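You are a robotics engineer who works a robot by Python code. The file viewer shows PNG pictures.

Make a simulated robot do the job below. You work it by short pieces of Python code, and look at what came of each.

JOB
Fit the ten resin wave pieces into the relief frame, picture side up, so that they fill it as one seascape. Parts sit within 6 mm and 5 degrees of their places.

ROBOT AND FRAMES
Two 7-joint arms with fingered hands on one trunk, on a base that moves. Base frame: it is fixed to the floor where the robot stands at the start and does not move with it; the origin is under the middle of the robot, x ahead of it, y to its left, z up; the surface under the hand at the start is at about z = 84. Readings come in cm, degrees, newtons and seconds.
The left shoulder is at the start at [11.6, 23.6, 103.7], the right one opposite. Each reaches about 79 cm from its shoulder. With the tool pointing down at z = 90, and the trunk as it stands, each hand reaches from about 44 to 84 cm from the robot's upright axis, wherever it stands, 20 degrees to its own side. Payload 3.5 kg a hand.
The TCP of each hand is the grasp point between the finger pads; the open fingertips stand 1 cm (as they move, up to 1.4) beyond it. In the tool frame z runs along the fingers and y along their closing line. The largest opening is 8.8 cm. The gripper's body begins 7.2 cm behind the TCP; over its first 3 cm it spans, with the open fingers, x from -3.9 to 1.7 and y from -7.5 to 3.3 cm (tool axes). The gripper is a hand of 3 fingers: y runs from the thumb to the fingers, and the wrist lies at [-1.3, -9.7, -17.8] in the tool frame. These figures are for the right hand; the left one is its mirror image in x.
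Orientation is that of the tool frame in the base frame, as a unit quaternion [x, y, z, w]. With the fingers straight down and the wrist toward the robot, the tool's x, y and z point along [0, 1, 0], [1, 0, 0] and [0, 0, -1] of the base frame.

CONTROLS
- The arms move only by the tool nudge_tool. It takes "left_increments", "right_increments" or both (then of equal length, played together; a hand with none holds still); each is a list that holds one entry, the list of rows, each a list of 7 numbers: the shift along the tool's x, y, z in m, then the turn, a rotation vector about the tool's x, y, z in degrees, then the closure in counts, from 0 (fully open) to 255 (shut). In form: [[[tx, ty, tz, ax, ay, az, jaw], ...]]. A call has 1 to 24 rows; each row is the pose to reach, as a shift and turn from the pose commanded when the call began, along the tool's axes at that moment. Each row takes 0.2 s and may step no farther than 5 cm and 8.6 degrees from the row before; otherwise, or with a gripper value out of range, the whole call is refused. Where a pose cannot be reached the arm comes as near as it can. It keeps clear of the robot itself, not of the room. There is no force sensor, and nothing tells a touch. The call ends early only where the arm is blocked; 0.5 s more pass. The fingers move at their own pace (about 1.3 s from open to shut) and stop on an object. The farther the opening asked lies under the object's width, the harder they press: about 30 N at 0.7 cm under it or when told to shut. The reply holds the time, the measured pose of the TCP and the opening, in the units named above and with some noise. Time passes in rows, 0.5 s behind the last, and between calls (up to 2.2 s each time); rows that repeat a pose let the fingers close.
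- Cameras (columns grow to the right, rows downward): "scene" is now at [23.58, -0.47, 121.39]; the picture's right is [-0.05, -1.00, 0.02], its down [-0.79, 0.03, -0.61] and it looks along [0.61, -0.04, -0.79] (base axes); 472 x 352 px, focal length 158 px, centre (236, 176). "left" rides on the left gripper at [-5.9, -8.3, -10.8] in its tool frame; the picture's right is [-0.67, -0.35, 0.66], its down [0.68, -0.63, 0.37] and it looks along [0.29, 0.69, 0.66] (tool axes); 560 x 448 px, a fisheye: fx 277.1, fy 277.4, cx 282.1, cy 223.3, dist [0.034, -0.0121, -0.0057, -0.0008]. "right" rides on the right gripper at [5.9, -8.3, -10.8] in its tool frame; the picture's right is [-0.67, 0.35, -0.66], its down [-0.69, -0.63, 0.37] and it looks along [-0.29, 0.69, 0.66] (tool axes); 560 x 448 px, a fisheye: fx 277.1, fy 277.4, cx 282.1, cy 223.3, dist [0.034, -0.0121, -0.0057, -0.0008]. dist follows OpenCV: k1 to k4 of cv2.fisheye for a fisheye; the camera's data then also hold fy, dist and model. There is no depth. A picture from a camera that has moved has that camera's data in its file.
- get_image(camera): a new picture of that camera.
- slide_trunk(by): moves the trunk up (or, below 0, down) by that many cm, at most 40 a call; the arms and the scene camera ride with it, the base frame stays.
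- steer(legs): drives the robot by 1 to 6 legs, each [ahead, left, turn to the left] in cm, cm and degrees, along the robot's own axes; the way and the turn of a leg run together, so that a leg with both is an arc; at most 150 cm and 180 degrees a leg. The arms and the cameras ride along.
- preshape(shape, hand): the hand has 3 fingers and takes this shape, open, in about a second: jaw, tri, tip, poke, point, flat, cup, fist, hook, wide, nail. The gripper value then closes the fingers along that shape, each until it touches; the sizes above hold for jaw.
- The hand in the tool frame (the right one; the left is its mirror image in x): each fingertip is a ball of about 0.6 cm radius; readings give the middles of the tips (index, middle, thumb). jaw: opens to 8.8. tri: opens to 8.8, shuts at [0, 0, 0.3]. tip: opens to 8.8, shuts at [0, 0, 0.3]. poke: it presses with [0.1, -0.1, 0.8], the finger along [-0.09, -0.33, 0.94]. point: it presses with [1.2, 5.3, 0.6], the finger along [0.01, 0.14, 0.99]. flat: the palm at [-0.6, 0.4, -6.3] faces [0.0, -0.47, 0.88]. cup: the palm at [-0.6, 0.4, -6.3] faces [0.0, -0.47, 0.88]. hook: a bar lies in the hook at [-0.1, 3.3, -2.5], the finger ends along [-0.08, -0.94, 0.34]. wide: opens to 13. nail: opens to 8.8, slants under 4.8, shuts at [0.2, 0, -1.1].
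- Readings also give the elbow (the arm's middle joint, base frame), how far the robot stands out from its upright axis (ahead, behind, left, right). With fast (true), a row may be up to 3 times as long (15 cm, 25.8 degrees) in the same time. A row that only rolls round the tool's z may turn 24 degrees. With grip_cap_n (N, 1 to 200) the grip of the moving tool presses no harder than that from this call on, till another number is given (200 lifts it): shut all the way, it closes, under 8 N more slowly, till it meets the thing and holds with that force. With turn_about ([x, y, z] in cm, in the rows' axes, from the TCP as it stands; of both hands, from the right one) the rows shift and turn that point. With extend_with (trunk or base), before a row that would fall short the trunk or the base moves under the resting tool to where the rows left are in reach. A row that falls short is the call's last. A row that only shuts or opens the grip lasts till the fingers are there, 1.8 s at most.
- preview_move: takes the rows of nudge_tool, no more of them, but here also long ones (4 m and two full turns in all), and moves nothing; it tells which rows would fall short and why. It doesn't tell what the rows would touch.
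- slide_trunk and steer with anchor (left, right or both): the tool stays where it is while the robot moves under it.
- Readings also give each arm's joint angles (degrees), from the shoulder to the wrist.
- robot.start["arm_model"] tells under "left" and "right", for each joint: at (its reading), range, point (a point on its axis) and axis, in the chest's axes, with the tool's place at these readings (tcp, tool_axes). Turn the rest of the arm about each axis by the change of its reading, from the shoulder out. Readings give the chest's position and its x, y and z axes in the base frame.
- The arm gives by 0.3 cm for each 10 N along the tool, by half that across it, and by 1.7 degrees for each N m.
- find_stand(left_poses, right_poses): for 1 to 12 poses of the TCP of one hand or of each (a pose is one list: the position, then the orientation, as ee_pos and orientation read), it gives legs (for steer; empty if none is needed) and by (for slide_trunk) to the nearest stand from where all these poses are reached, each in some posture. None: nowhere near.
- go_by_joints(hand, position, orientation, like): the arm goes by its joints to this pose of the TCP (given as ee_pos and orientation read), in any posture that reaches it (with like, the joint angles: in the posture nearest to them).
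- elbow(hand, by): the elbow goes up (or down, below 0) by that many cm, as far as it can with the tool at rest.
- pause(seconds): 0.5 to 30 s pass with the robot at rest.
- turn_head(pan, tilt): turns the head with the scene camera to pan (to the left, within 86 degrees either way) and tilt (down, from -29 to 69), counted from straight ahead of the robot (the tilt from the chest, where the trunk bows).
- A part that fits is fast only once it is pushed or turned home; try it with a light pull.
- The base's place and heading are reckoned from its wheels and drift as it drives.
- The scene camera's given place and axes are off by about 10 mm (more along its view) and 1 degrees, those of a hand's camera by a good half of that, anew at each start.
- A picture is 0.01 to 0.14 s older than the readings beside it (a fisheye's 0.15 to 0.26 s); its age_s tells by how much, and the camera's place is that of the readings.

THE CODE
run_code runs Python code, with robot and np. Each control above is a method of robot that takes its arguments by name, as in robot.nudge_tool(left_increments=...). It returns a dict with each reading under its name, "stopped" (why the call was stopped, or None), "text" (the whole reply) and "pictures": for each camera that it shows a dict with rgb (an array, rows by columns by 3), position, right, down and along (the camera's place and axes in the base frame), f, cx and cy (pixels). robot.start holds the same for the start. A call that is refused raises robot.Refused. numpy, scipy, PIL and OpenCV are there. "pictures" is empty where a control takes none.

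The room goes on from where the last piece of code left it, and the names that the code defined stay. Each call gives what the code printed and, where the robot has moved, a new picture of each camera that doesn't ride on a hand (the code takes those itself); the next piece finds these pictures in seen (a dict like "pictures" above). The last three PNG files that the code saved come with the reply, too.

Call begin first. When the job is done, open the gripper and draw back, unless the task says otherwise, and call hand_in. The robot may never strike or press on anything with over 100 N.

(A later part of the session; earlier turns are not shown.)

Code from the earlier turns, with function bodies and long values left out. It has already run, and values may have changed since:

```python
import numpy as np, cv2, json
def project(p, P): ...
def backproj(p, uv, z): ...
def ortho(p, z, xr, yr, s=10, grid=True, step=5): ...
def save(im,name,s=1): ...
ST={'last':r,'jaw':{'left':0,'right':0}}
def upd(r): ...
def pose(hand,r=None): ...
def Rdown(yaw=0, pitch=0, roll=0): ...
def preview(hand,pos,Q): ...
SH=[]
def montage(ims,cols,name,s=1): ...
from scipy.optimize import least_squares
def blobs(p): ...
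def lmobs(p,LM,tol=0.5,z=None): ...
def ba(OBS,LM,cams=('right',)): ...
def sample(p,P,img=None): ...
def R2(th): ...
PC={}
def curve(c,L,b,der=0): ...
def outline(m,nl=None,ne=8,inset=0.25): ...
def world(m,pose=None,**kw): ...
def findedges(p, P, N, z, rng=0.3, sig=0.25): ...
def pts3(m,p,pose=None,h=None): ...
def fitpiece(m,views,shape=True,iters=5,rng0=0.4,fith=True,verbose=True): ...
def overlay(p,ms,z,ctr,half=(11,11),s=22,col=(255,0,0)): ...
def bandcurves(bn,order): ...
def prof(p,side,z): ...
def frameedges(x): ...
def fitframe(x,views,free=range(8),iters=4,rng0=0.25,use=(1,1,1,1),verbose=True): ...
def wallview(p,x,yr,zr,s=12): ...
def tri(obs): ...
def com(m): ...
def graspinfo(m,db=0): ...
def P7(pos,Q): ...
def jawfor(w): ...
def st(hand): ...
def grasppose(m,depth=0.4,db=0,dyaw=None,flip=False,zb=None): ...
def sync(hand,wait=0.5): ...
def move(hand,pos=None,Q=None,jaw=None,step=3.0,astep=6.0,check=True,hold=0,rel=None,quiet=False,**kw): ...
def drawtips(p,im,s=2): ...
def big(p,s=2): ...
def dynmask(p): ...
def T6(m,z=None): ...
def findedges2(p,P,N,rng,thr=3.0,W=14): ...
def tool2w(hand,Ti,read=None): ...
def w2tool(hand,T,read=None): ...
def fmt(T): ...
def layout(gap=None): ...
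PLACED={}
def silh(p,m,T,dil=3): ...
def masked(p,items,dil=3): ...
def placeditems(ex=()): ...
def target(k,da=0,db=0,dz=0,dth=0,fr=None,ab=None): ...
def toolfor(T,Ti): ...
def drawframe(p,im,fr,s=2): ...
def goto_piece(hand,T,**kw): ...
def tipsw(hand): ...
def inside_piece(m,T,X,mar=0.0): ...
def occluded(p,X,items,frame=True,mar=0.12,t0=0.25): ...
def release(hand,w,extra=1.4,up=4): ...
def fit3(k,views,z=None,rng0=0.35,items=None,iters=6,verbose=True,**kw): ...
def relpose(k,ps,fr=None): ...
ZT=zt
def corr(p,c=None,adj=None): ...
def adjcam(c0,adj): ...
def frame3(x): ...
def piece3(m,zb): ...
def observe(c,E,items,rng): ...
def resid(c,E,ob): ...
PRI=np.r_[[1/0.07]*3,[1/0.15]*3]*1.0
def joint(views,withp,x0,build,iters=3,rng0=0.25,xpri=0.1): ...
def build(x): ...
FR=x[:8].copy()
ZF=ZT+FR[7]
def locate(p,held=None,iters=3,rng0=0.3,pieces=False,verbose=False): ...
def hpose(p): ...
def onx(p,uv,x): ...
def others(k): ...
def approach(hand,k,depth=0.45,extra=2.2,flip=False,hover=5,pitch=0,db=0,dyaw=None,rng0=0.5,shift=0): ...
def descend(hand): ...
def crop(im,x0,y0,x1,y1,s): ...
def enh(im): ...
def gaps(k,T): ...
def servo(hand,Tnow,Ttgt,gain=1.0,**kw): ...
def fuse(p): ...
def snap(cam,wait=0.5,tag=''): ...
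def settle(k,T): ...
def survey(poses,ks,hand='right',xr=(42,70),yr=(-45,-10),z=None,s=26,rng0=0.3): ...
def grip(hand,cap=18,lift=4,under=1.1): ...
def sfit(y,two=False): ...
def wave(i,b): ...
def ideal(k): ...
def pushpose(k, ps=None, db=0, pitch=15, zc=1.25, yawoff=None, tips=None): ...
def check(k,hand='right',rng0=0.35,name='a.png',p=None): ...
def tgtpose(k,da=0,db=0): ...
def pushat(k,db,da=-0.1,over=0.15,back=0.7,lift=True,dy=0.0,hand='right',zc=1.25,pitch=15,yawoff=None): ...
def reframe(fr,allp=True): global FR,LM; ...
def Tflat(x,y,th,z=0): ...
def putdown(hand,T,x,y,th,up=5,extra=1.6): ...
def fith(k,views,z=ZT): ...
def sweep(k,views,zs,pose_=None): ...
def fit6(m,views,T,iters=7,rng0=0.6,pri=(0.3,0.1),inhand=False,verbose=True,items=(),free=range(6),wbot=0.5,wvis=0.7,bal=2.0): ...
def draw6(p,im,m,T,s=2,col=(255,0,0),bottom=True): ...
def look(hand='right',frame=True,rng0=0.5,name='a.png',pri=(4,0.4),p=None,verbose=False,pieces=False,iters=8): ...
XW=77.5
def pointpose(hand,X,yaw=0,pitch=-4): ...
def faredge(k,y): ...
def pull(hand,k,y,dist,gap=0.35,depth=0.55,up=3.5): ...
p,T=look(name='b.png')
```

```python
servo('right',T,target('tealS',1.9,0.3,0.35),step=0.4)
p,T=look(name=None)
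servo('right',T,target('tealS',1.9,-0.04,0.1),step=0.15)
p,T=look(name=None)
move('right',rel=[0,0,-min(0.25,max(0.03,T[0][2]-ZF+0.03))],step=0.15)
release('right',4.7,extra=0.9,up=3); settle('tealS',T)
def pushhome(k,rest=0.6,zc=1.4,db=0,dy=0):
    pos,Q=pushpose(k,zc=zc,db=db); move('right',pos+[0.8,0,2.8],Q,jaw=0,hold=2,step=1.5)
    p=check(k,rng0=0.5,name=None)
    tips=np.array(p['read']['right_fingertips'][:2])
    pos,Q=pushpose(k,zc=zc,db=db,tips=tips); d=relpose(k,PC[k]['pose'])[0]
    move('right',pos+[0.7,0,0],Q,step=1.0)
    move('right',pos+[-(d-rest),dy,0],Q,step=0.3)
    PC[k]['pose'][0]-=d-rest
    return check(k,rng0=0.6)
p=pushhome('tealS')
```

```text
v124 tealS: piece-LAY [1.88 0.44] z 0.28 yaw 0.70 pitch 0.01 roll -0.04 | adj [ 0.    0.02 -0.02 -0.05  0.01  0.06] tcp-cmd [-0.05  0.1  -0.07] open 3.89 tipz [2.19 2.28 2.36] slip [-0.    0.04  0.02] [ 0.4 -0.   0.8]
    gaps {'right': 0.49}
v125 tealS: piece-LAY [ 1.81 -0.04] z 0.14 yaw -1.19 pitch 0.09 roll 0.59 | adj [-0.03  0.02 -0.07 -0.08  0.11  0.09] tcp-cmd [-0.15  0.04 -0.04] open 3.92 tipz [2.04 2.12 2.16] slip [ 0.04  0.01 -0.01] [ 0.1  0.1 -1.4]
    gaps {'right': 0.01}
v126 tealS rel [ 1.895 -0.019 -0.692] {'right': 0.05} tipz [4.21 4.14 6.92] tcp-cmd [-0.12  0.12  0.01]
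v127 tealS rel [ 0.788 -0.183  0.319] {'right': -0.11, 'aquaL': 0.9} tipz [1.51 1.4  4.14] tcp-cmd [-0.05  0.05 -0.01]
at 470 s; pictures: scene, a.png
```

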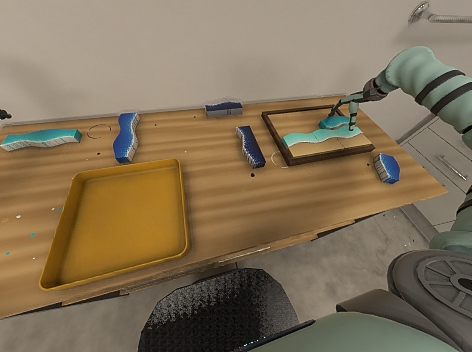

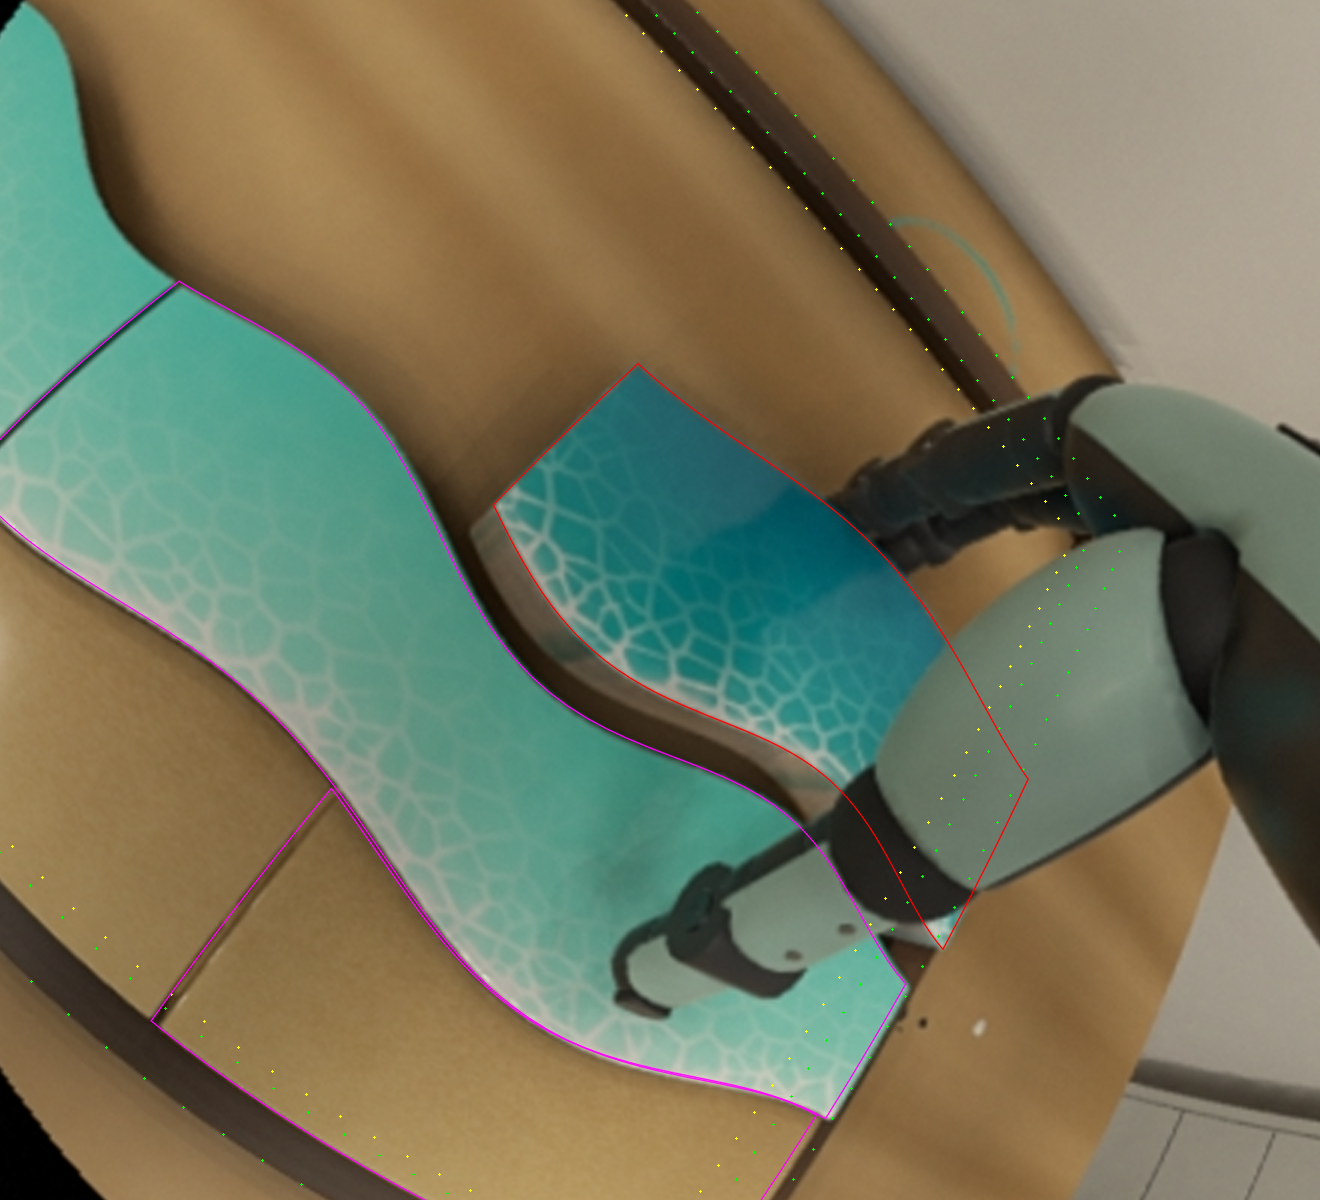

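```python
def locate(p,held=None,iters=3,rng0=0.3,pieces=True,verbose=False,ex=()):
    q=p
    if held is not None: q=masked(p,[held])
    c0=corr(q,adj=np.zeros(6)); a=p.get('adj',np.zeros(6)).copy(); E=frame3(FR); items=placeditems()
    if pieces:
        for k in PLACED:
            if k not in ex: e=piece3(PC[k],ZF)[0]; E=E+[e[:4]+(0.5,)]
    for it in range(iters):
        ob=observe(adjcam(c0,a),E,items,max(0.12,rng0*0.65**it))
        s=least_squares(lambda a:np.r_[resid(adjcam(c0,a),E,ob),a*PRI],a); a=s.x
    p['adj']=a
    if verbose: print('adj',a,'n',len(s.fun)-6,'rms %.2f'%np.sqrt(np.mean(s.fun**2)))
    return a
def check(k,hand='right',rng0=0.35,name='a.png',p=None):
    p=p or snap(hand); locate(p,ex=(k,)); PC[k]['pose']=fit3(k,[p],rng0=rng0,verbose=False)
    hp,hQ=hpose(p); tw=hp+hQ.apply(p['read'][hand+'_fingertips'])
    print(f'v{p["id"]}',k,'rel',relpose(k,PC[k]['pose']),gaps(k,T6(PC[k],ZF)),'tipz',np.round(tw[:,2]-ZF,2),'adj',np.round(p['adj'],2))
    if name:
        im=big(p,3); drawframe(p,im,FR,3)
        for j in PLACED: draw6(p,im,PC[j],T6(PC[j],ZF),3,(255,0,0) if j==k else (255,0,255),bottom=False)
        save(crop(im,20,40,460,440,3),name,0.8)
    return p
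def survey(poses,ks,hand='right',xr=(42,70),yr=(-45,-10),z=None,s=26,rng0=0.3):
    vs=[]
    for pos,a in poses:
        move(hand,pos,Rdown(*a),quiet=True); p=snap(hand); locate(p,pieces=False); vs.append(p)
    for k in ks: PC[k]['pose']=fit3(k,vs,rng0=rng0,verbose=False)
    for k in ks: print(k,'rel',relpose(k,PC[k]['pose']),gaps(k,T6(PC[k],ZF)))
    print([np.round(p['adj'],2) for p in vs]); ims=[]
    for p in vs[:2]:
        zz=z or ZF+PC[ks[-1]]['h']; cp=corr(p); im=ortho(cp,zz,xr,yr,s,grid=False)
        for k in ks:
            m=PC[k]; P,_=world(m,nl=40,inset=0); P=backproj(cp,project(cp,np.c_[P,np.full(len(P),ZF+m['h'])]),zz)
            q=np.c_[(yr[1]-P[:,1])*s-.5,(xr[1]-P[:,0])*s-.5]
            for a in q[::2]: cv2.circle(im,(int(round(a[0])),int(round(a[1]))),1,(255,0,0),-1)
        ims.append(im)
    montage(ims,2,'m1.png'); return vs
check('tealS',p=p,name=None)
move('right',rel=[-1.08,-0.05,0],step=0.15)
PC['tealS']['pose']=tgtpose('tealS',-0.12,-0.05)
p=check('tealS',rng0=0.3,name=None)
move('right',rel=[1.0,0,0],step=0.5); move('right',rel=[0,0,5],step=1.5)
SV=[([56,-42,97],(0,15)),([54,-31,100],(0,18)),([56,-24,97],(0,15))]
vs=survey(SV,['sandL','sandS','aquaS','aquaL','tealS'])
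```

```text
v127 tealS rel [ 0.768 -0.047  0.282] {'right': 0.03, 'aquaL': 0.92} tipz [1.48 1.37 4.11] adj [-0.08  0.09 -0.07  0.09  0.08  0.11]
v128 tealS rel [-0.218 -0.052 -0.396] {'right': 0.02, 'aquaL': -0.08} tipz [1.54 1.45 4.14] adj [-0.05  0.1  -0.1   0.08 -0.04  0.12]
sandL rel [-0.057  0.062 -0.02 ] {'near': 0.04, 'left': 0.02, 'sandS': 0.19, 'aquaS': 0.04, 'aquaL': 0.03}
sandS rel [-0.07  -0.047 -0.212] {'near': 0.01, 'right': 0.03, 'sandL': 0.19, 'aquaL': 0.05}
aquaS rel [-0.098  0.038 -0.111] {'left': 0.04, 'sandL': 0.04, 'aquaL': 0.17}
aquaL rel [-0.089 -0.045 -0.057] {'right': 0.04, 'sandL': 0.03, 'sandS': 0.05, 'aquaS': 0.17, 'tealS': -0.06}
tealS rel [-0.203 -0.028 -0.406] {'right': 0.05, 'aquaL': -0.06}
[array([ 0.05,  0.04, -0.02, -0.  , -0.15,  0.12]), array([ 0.01,  0.02, -0.01, -0.01, -0.02,  0.12]), array([-0.  ,  0.1 , -0.01,  0.04, -0.02,  0.13])]
at 485 s; pictures: scene, m1.png
```

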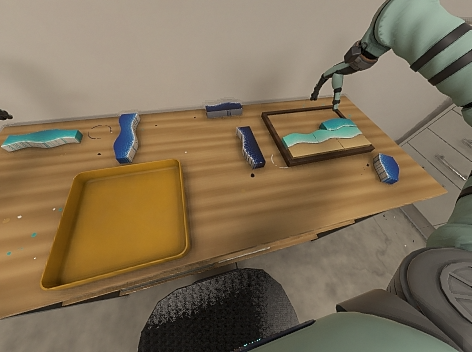

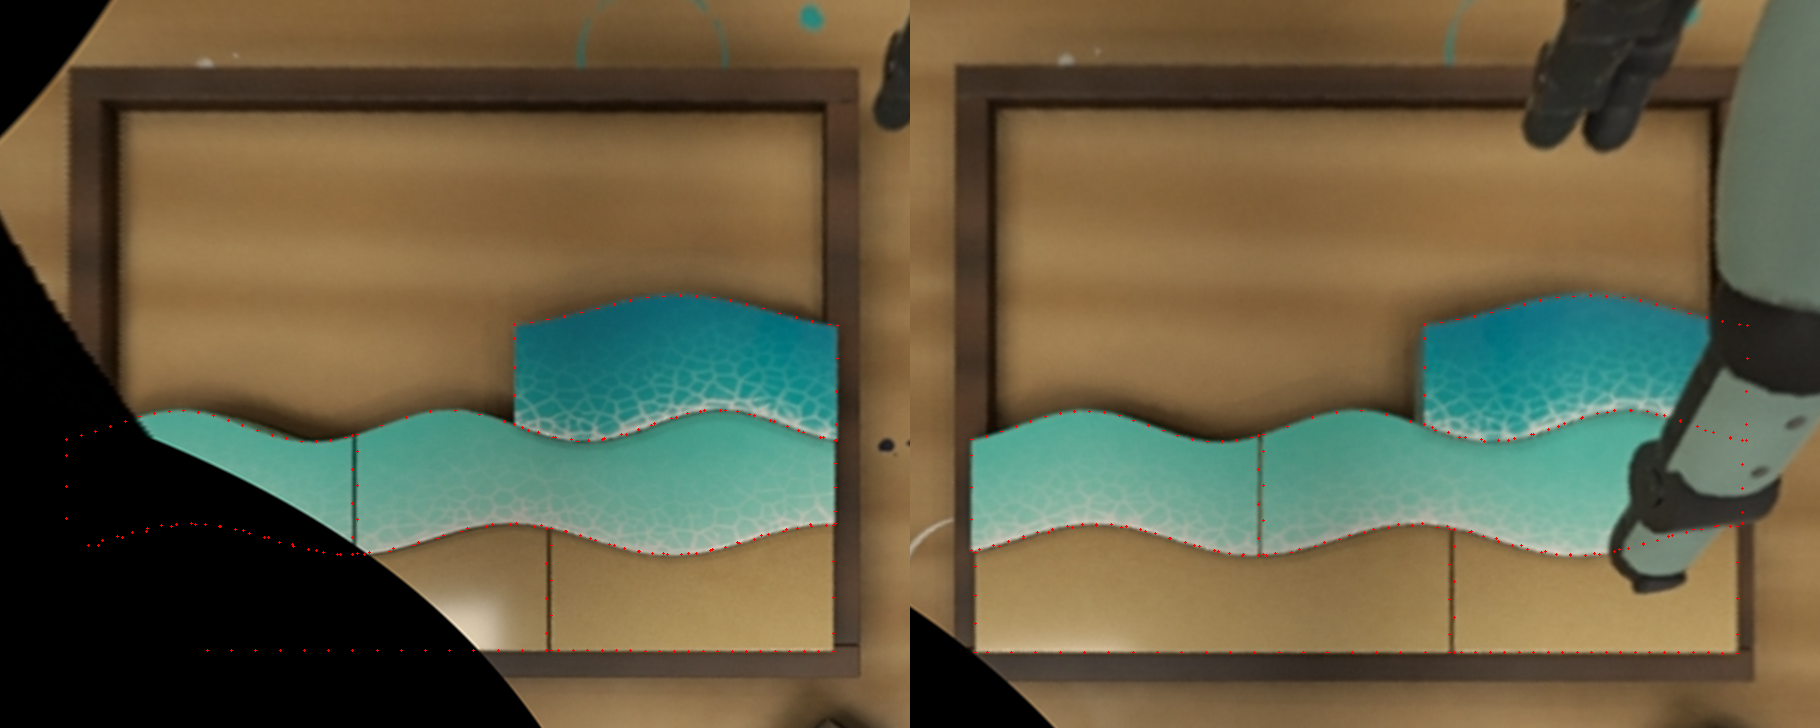

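```python
raw=[]
for p in SH[-3:]+[SH[i] for i in (98,99,100)]:
    q=dict(p); q.pop('adj',None); raw.append(masked(q,placeditems(),4))
fr=fitframe(FR,raw,free=[0,1,2]); reframe(fr,allp=False)
move('right',[52,-22,100],Rdown(0,0))
approach('left','tealL',depth=0.7,extra=1.8); descend('left'); grip('left',cap=20,lift=4)
move('left',rel=[-3,0,4],step=1.5)
goto_piece('left',Tflat(60,15,0,7),step=3,astep=4)
goto_piece('left',Tflat(60,15,0,1.0),step=1.5)
p,T=look('left',frame=False,name='b.png',rng0=0.7)
```

```text
[ 56.009 -27.281  -0.104  22.56   30.084   1.36    2.16    1.4  ] 0.44 1010
move err [-0.14  0.26 -0.1 ] 0.27
tealL pose [67.967 58.912 -1.096] d [0.111 0.033 0.166]
refit d [ 0.077  0.043 -0.34 ] tcp err [ 0.056 -0.027 -0.13 ]
tcp err [0.016 0.023 0.18 ]
closed [68.03 58.75 84.  ] zyx [-1.65  0.    0.  ] open 4.65
v135 tealL: [68.11 58.69 87.75] zyx [-1.56  0.4   0.42] open 4.61 slip [-0.03 -0.01  0.06] [0.5 0.2 0.1]
left [68.02, 58.84, 89.85] open 4.61 q [69.3, 67.8, -32.6, 68.9, 92.6, -79.1, 30.6] elb [29.84, 63.41, 101.66] tips [[-0.51, 3.04, 0.29], [0.91, 2.79, 0.31], [-0.01, -3.26, 0.15]]
move err [ 0.06  0.21 -0.33] 0.28
v136 tealL: [59.94 15.07 84.79] zyx [-0.16  0.22 -0.61] open 4.64 slip [-0.07  0.    0.01] [-0.7  0.3 -0.1]
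at 506 s; pictures: scene, a.png, b.png
```

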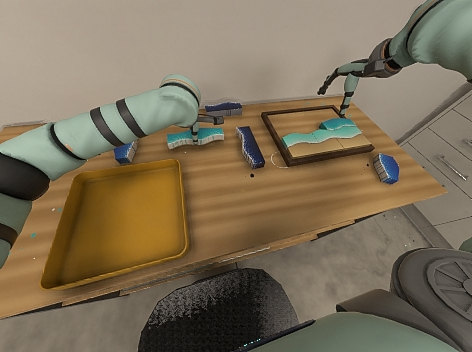

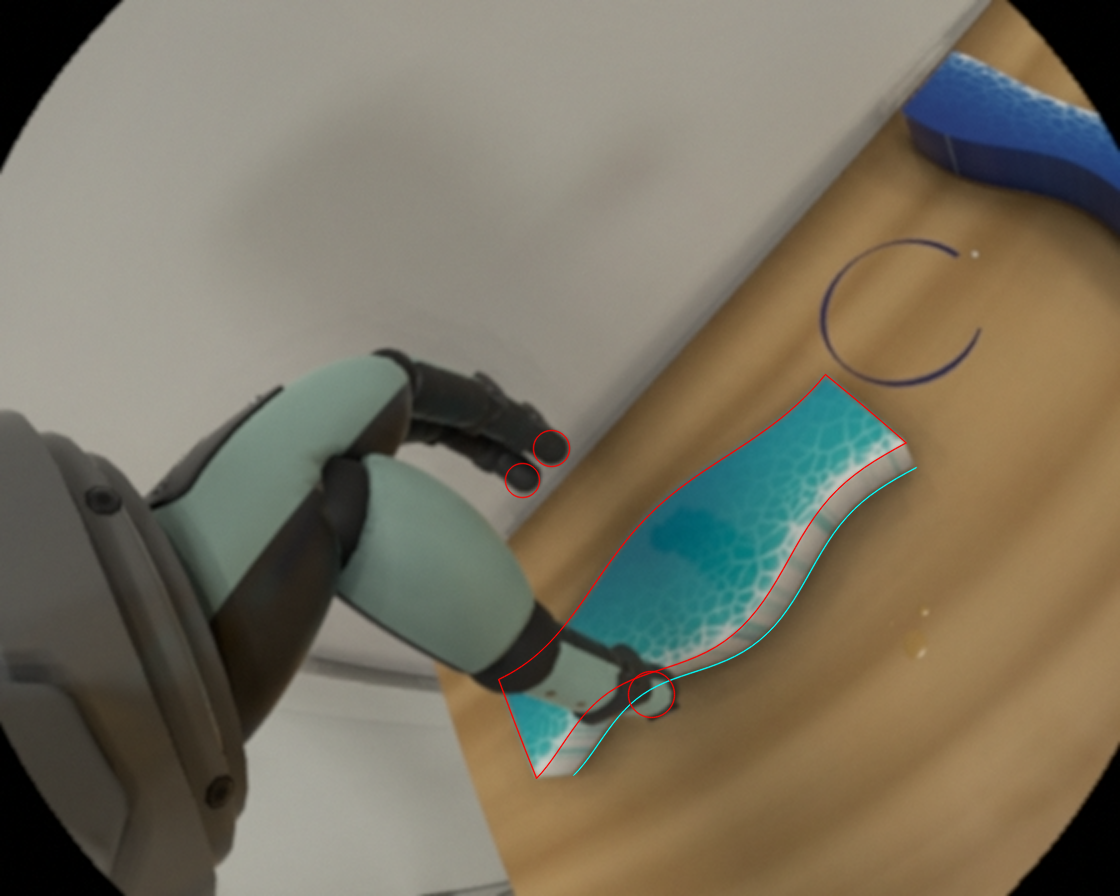

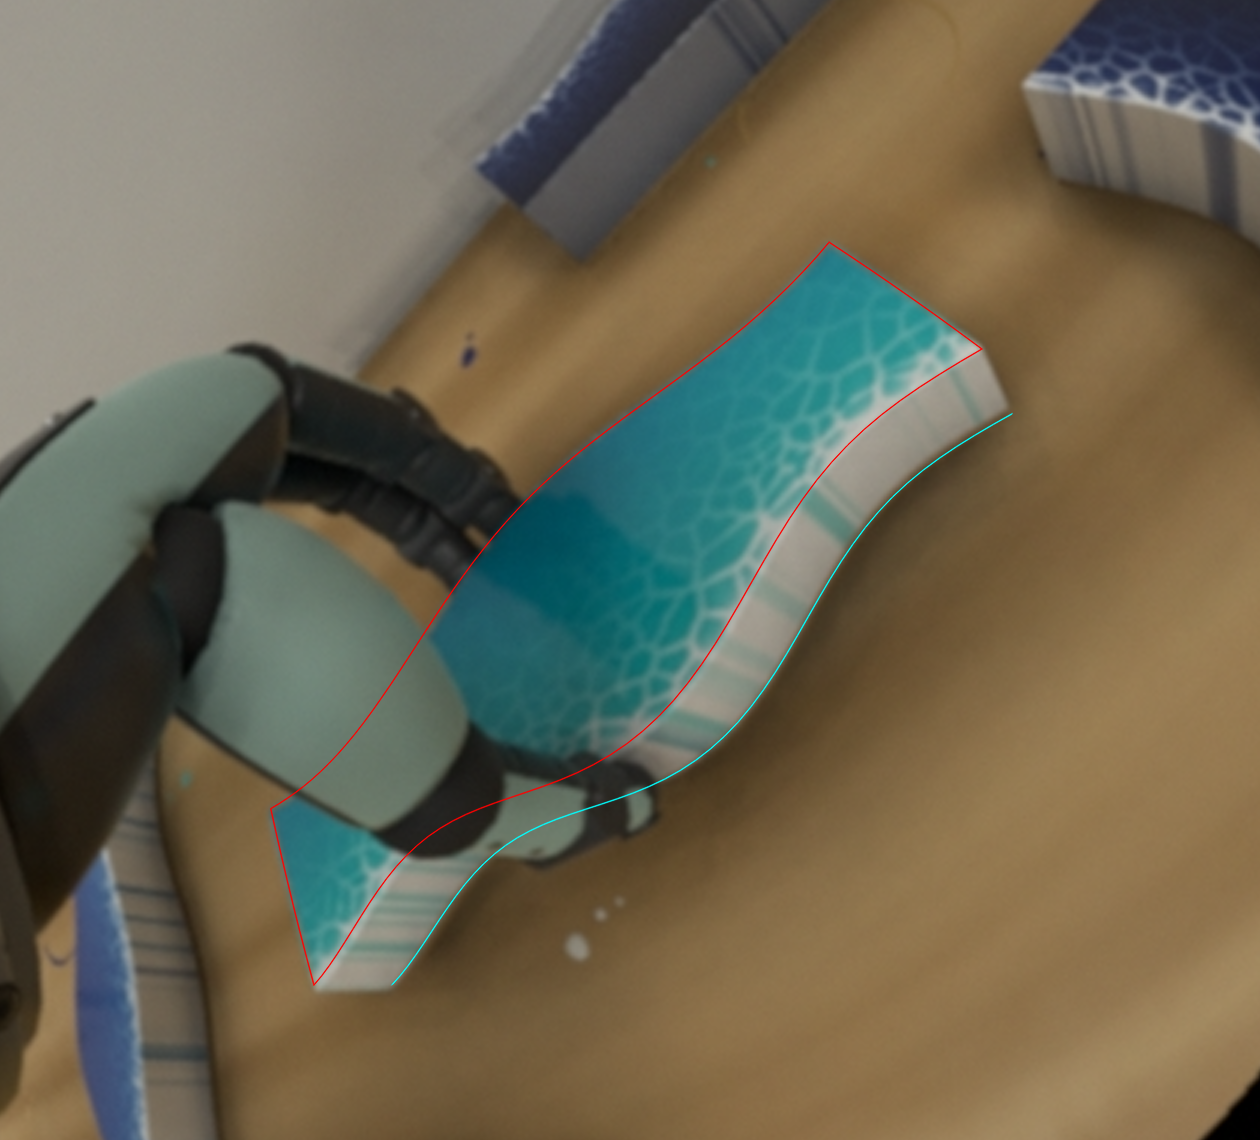

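```python
putdown('left',T,60,15,0)
pa=snap('left'); PC['tealL']['pose']=fit3('tealL',[pa],rng0=0.5,items=[],verbose=False); print(PC['tealL']['pose'])
move('left',rel=[0,0,4],jaw=0); move('left',[56,52,98],Rdown(-20,0))
move('right',[58,5,96],Rdown(0,0))
approach('right','tealL',depth=0.6,extra=2.0); descend('right'); grip('right',cap=20)
move('right',rel=[0,0,3.5],step=1.5)
goto_piece('right',target('tealL',1.8,0.2,6),step=2.5,astep=5)
goto_piece('right',target('tealL',1.8,0.2,3.0),step=1.2); st('right')
p,T=look(name='b.png',rng0=0.7,pieces=True)
```

```text
[59.897 14.841  0.394]
move err [-0.3  -0.06 -0.11] 0.47
tealL pose [59.841 14.878  0.026] d [-0.056  0.037 -0.368]
move err [-0.2   0.19  0.17] 0.41
refit d [ 0.012  0.033 -0.083] tcp err [ 0.136 -0.17  -0.19 ]
tcp err [-0.104 -0.07   0.1  ]
closed [59.95 14.82 84.  ] zyx [0.05 0.   0.  ] open 4.75
v141 tealL: [59.91 14.58 88.04] zyx [0.98 1.85 1.26] open 4.79 slip [-0.03 -0.07 -0.05] [1.2 1.8 0.9]
right [59.97, 14.62, 90.04] open 4.79 q [97.4, 39.1, -66.0, 95.1, 86.1, -106.1, 110.9] elb [40.27, -13.12, 105.3] tips [[0.54, 3.0, 0.3], [-0.97, 3.19, 0.4], [0.0, -3.07, 0.16]]
right [57.75, -20.53, 90.28] open 4.76 q [67.0, 91.7, -48.1, 107.0, 88.3, -69.4, 63.5] elb [21.41, -34.19, 108.4] tips [[0.49, 2.91, 0.41], [-0.88, 3.11, 0.29], [0.05, -3.05, 0.29]]
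v142 tealL: piece-LAY [1.84 0.35] z 2.72 yaw -0.79 pitch -0.03 roll -2.23 | adj [ 0.02  0.07 -0.04 -0.06  0.03 -0.05] tcp-cmd [-0.09  0.15 -0.13] open 4.76 tipz [4.55 4.71 4.47] slip [0.01 0.13 0.15] [-2.2 -0.1 -0.8]
    gaps {'left': -0.29, 'tealS': 0.49}
at 535 s; pictures: scene, a.png, b.png
```

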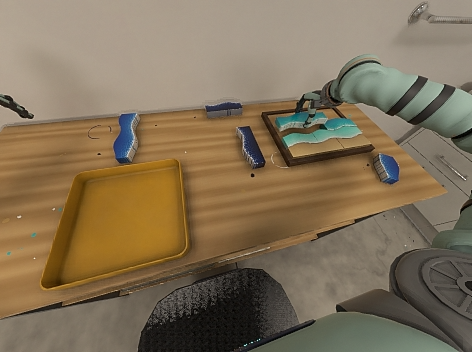

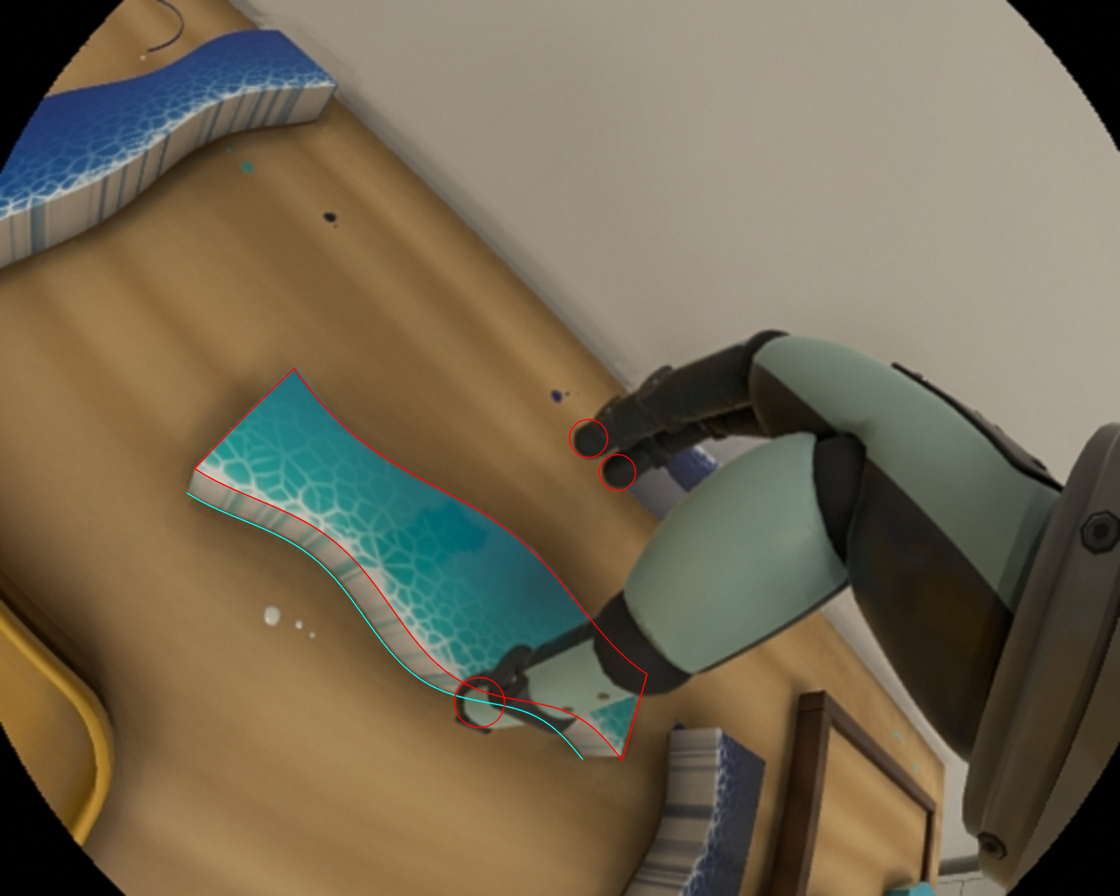

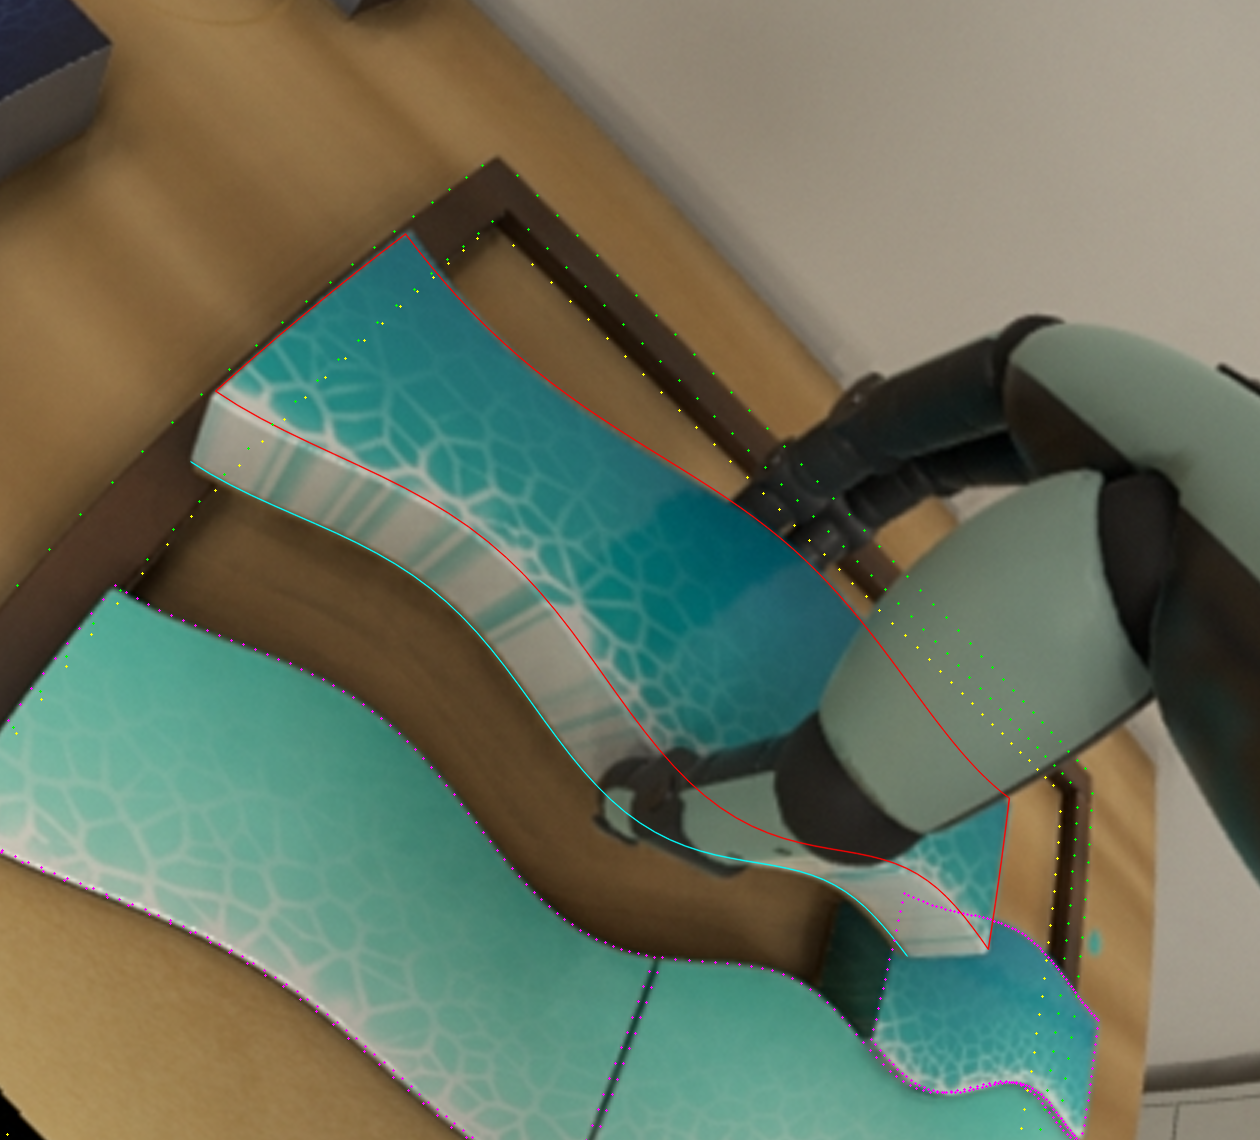

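```python
servo('right',T,target('tealL',1.8,0.2,1.25),step=0.6)
p,T=look(name=None,pieces=True)
servo('right',T,target('tealL',1.8,-0.02,1.05),step=0.2)
p,T=look(pieces=True)
```

```text
v143 tealL: piece-LAY [1.72 0.12] z 1.24 yaw -0.19 pitch -1.27 roll 0.31 | adj [-0.07  0.07  0.04 -0.07 -0.05 -0.06] tcp-cmd [-0.1   0.08 -0.2 ] open 4.76 tipz [3.03 3.13 2.96] slip [-0.01 -0.07 -0.06] [ 0.2 -1.4  0.1]
    gaps {'left': -0.04, 'tealS': 0.24}
v144 tealL: piece-LAY [ 1.72 -0.06] z 1.13 yaw 0.70 pitch 0.03 roll -0.18 | adj [-0.03  0.07 -0.08 -0.1   0.07 -0.01] tcp-cmd [-0.18  0.09 -0.13] open 4.72 tipz [2.84 2.92 2.88] slip [-0.03 -0.   -0.01] [0.1 0.1 0.5]
    gaps {'left': 0.12, 'tealS': 0.03}
at 538 s; pictures: scene, a.png
```

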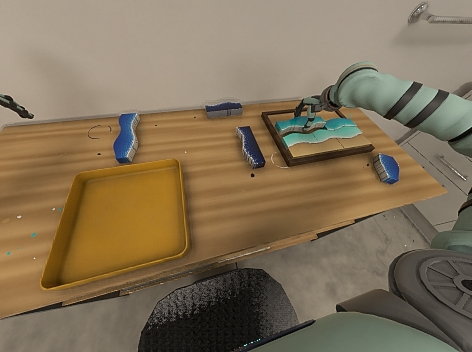

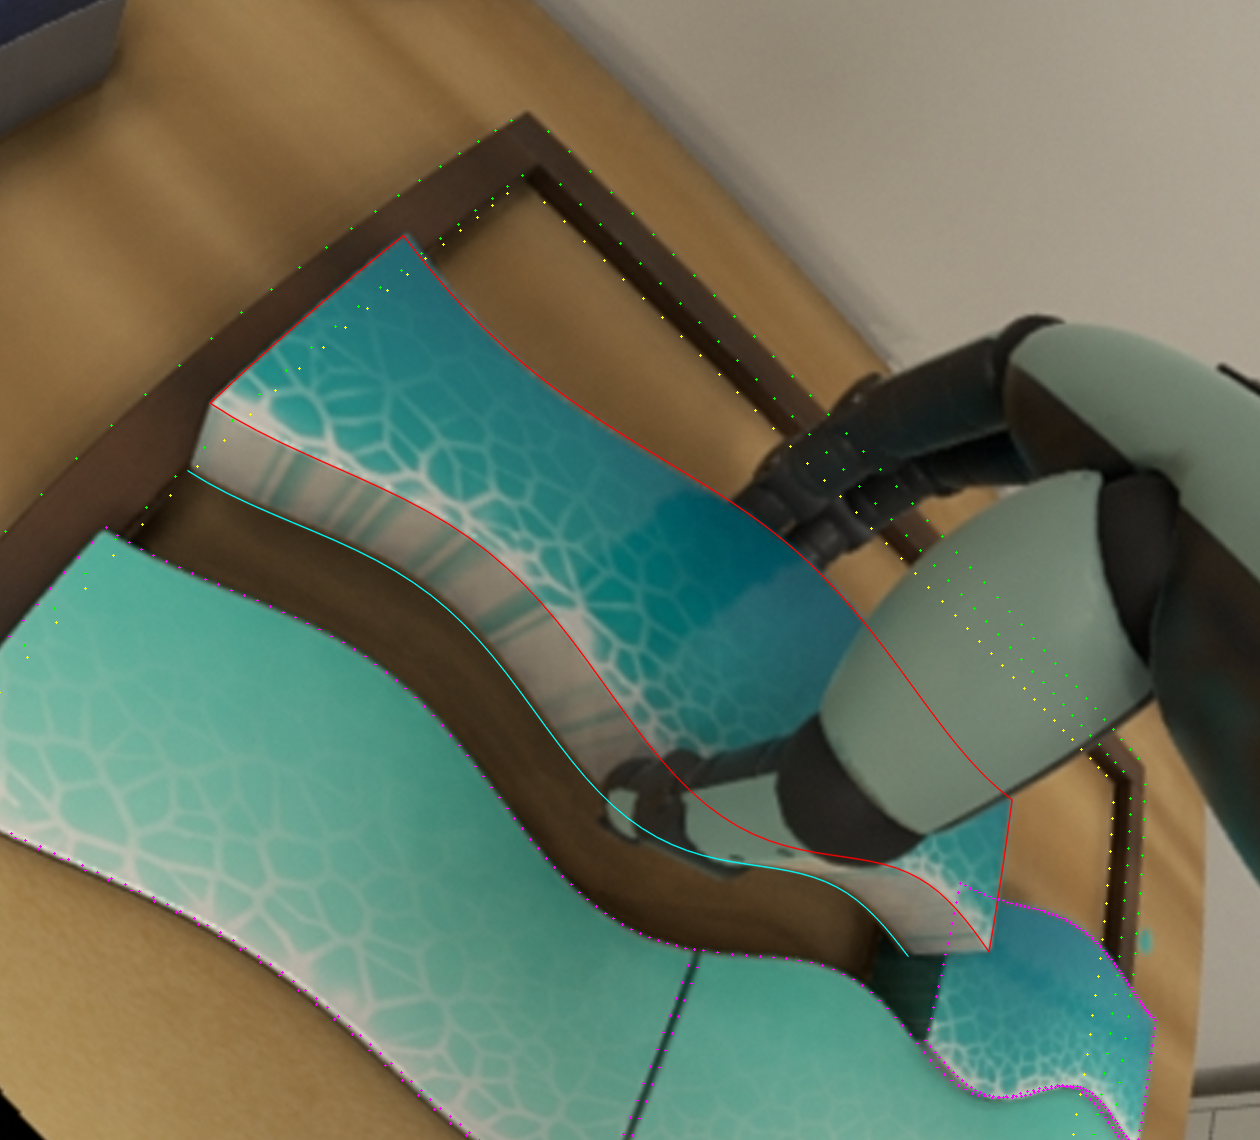

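```python
servo('right',T,target('tealL',1.8,-0.03,0.1),step=0.2)
p,T=look(pieces=True,name=None)
e=T[1].as_euler('ZYX',degrees=True)
if T[0][2]-ZF<0.3 and abs(e[1])<1.5 and abs(e[2])<1.2:
    move('right',rel=[0,0,-min(0.25,max(0.03,T[0][2]-ZF+0.03))],step=0.15)
    release('right',5.5,extra=0.8,up=3); settle('tealL',T)
    p=pushhome('tealL')
else: look(p=p,pieces=True)
```

```text
v145 tealL: piece-LAY [1.88 0.03] z 0.10 yaw -0.29 pitch -0.42 roll 0.61 | adj [-0.03  0.08 -0.1  -0.1   0.1  -0.05] tcp-cmd [-0.14  0.11 -0.09] open 4.69 tipz [1.93 1.77 1.88] slip [0.03 0.04 0.04] [ 0.3 -0.4 -0.5]
    gaps {'left': 0.04, 'tealS': 0.16}
v146 tealL rel [ 1.849  0.031 -0.041] {'left': 0.05, 'tealS': 0.15} tipz [4.2  3.97 7.  ] adj [-0.06  0.09 -0.07 -0.04 -0.07 -0.03]
v147 tealL rel [ 0.746 -0.06   0.409] {'left': 0.13, 'aquaS': 0.83, 'aquaL': 0.77, 'tealS': 0.03} tipz [1.46 1.3  4.29] adj [-0.    0.08 -0.09 -0.03 -0.12  0.03]
at 549 s; pictures: scene, a.png
```

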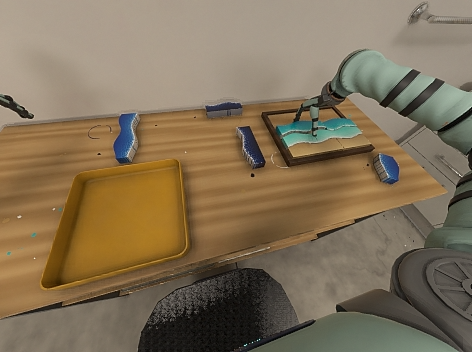

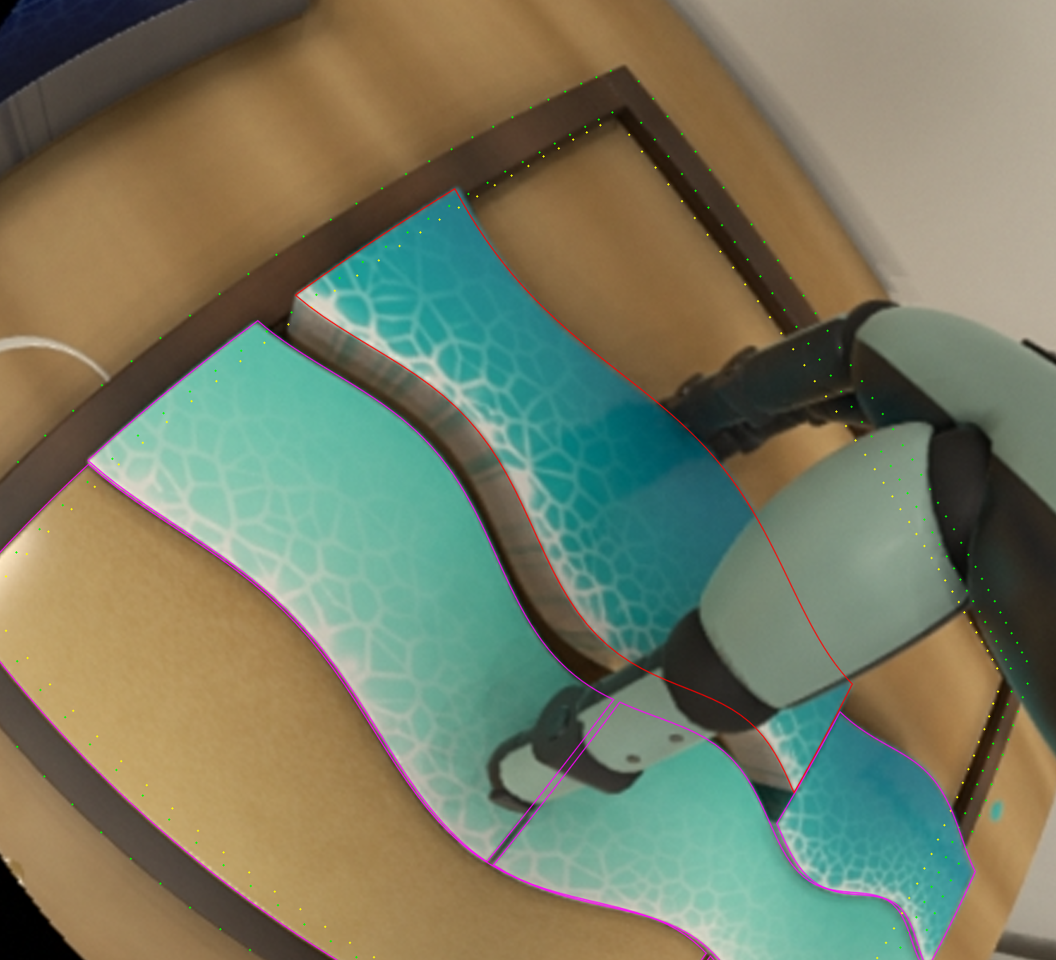

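```python
move('right',rel=[-1.08,0.04,0],step=0.15)
PC['tealL']['pose']=tgtpose('tealL',-0.16,0)
p=check('tealL',rng0=0.3,name=None)
move('right',rel=[1.0,0,0],step=0.5); move('right',rel=[0,0,5],step=1.5)
vs=survey(SV[::-1],['sandL','sandS','aquaS','aquaL','tealS','tealL'])
move('right',[42,-42,97],Rdown(-40)); st('right')
g,yaw,w=grasppose(PC['blueS']); print(g,yaw,w)
print(preview('right',g+[0,0,6],Rdown(yaw))['text'])
print(preview('right',g,Rdown(yaw))['text'])
```

```text
v148 tealL rel [-0.149 -0.017  0.013] {'left': 0.1, 'aquaS': 0.01, 'aquaL': 0.02, 'tealS': 0.09} tipz [1.39 1.36 4.23] adj [-0.09  0.04 -0.04 -0.07 -0.02  0.  ]
sandL rel [-0.051  0.059  0.013] {'near': 0.05, 'left': 0.03, 'sandS': 0.19, 'aquaS': 0.07, 'aquaL': 0.06}
sandS rel [-0.056 -0.051 -0.181] {'near': 0.03, 'right': 0.03, 'sandL': 0.19, 'aquaL': 0.06}
aquaS rel [-0.048  0.05  -0.215] {'left': 0.03, 'sandL': 0.07, 'aquaL': 0.19, 'tealL': -0.06}
aquaL rel [-0.073 -0.048 -0.191] {'right': 0.03, 'sandL': 0.06, 'sandS': 0.06, 'aquaS': 0.19, 'tealS': -0.02, 'tealL': -0.01}
tealS rel [-0.175 -0.064 -0.371] {'right': 0.01, 'aquaL': -0.02, 'tealL': 0.12}
tealL rel [-0.152 -0.02   0.05 ] {'left': 0.11, 'aquaS': -0.06, 'aquaL': -0.01, 'tealS': 0.12}
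[array([-0.05,  0.04,  0.03, -0.01,  0.05, -0.05]), array([-0.01,  0.02, -0.01, -0.03,  0.03,  0.03]), array([-0.02,  0.  ,  0.01, -0.05, -0.02,  0.06])]
right [41.78, -41.9, 96.96] open 8.7 q [54.5, 133.8, -57.5, 107.4, 108.1, -50.6, 62.2] elb [5.8, -31.26, 122.3] tips [[0.49, 4.78, 0.29], [-0.87, 4.93, 0.27], [0.0, -5.03, 0.0]]
[ 35.714 -42.242  86.6  ] -119.5005933503605 5.327509221528523
every row is in reach
right fingertips at the last pose, as now bent (base frame): [[33.9, -46.7, 92.3], [32.6, -46.2, 92.3], [38.3, -38.0, 92.5]]
every row is in reach
right fingertips at the last pose, as now bent (base frame): [[33.9, -46.7, 86.3], [32.6, -46.2, 86.3], [38.3, -37.9, 86.5]]
at 561 s; pictures: scene, m1.png
```

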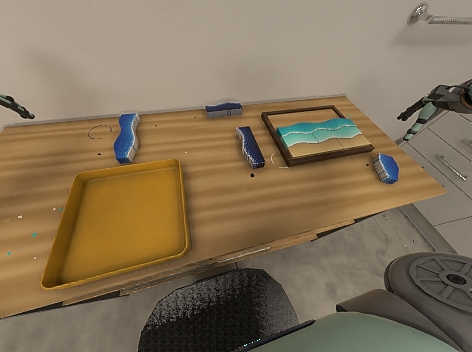

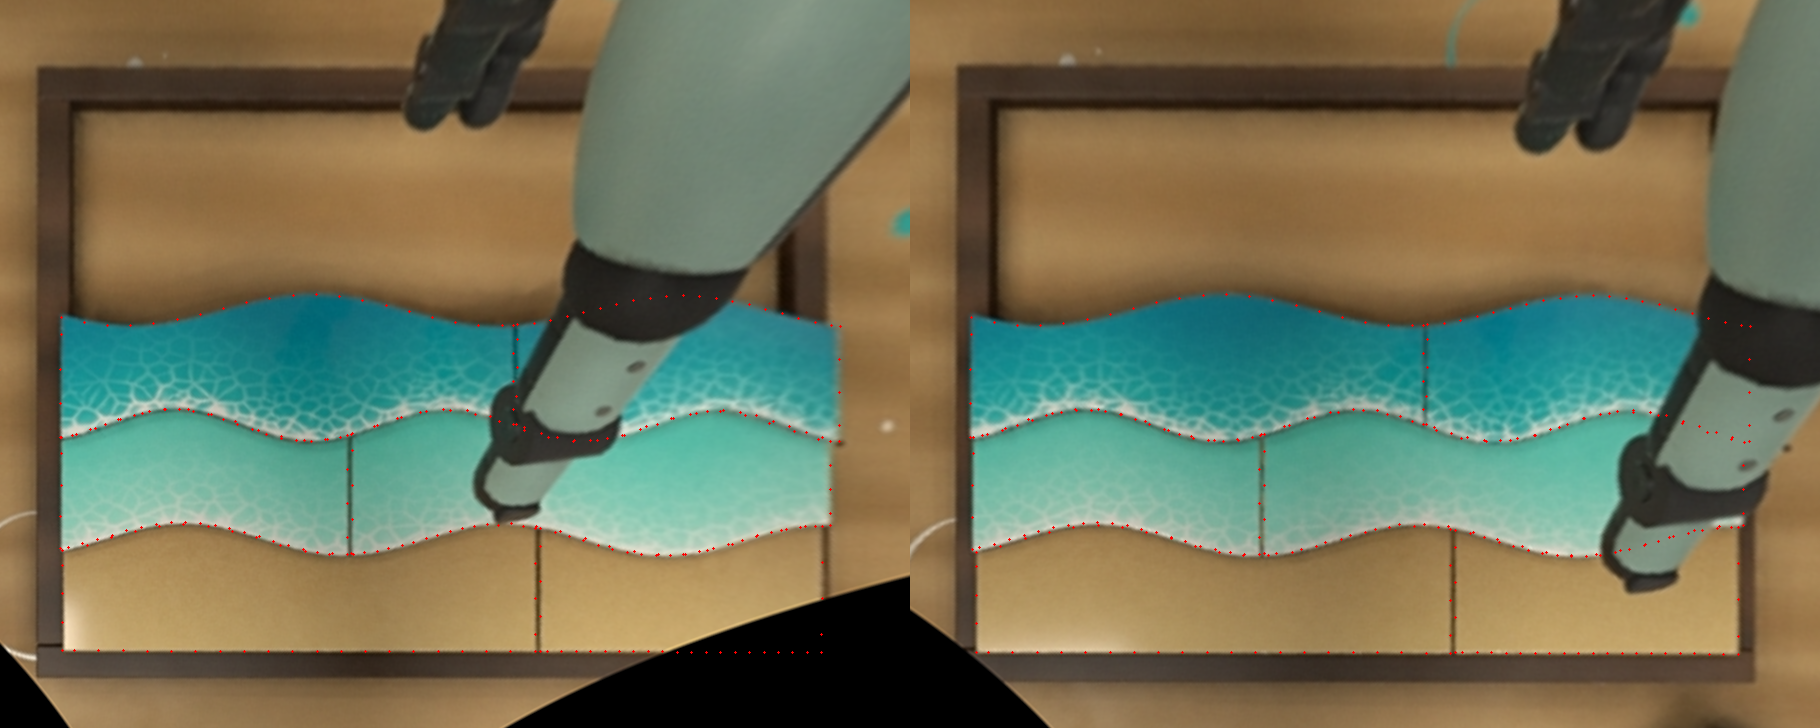

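```python
move('right',g+[0,0,9],Rdown(yaw)); st('right')
approach('right','blueS',depth=0.65,extra=2.0); descend('right'); grip('right',cap=20)
move('right',rel=[0,0,4],step=1.5)
goto_piece('right',Tflat(46,-32,-60,8),step=2.5,astep=5)
goto_piece('right',target('blueS',1.7,-0.4,6),step=2.5,astep=5)
goto_piece('right',target('blueS',1.7,-0.4,1.6),step=1.2); st('right')
p,T=look(name='b.png',rng0=0.7,pieces=True)
```

```text
right [35.77, -42.19, 95.62] open 8.7 q [13.4, 138.9, -26.7, 102.6, 131.8, -93.6, 152.1] elb [13.52, -27.67, 125.77] tips [[0.49, 4.78, 0.29], [-0.87, 4.93, 0.27], [0.0, -5.03, 0.0]]
blueS pose [  35.364  -41.995 -124.639] d [-0.113 -0.053 -1.218]
refit d [-0.018  0.095 -0.62 ] tcp err [-0.027  0.093  0.02 ]
closed [ 35.07 -41.92  84.  ] zyx [-124.22    0.      0.  ] open 4.48
v155 blueS: [ 35.06 -42.17  87.94] zyx [-124.14    0.1     1.67] open 4.68 slip [0.19 0.1  0.18] [1.7 0.1 0.1]
right [35.39, -42.22, 90.45] open 4.68 q [5.5, 134.0, -22.8, 103.6, 126.0, -90.0, 157.7] elb [15.03, -29.37, 123.56] tips [[0.52, 3.05, 0.41], [-0.97, 3.01, 0.47], [0.0, -3.01, 0.33]]
right [62.13, -17.1, 89.23] open 4.6 q [-45.2, 143.1, 43.1, 86.8, 111.7, -34.9, 41.9] elb [26.42, -25.45, 118.49] tips [[0.43, 3.08, 0.3], [-0.86, 2.9, 0.3], [0.0, -3.01, 0.33]]
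v156 blueS: piece-LAY [ 1.64 -0.3 ] z 1.71 yaw 1.69 pitch 1.04 roll 0.84 | adj [-0.02  0.03  0.04 -0.17 -0.06 -0.07] tcp-cmd [ 0.04  0.08 -0.05] open 4.6 tipz [3.69 3.73 3.68] slip [ 0.01 -0.09 -0.16] [0.7 0.9 1.6]
    gaps {'left': 0.34}
at 584 s; pictures: scene, a.png, b.png
```

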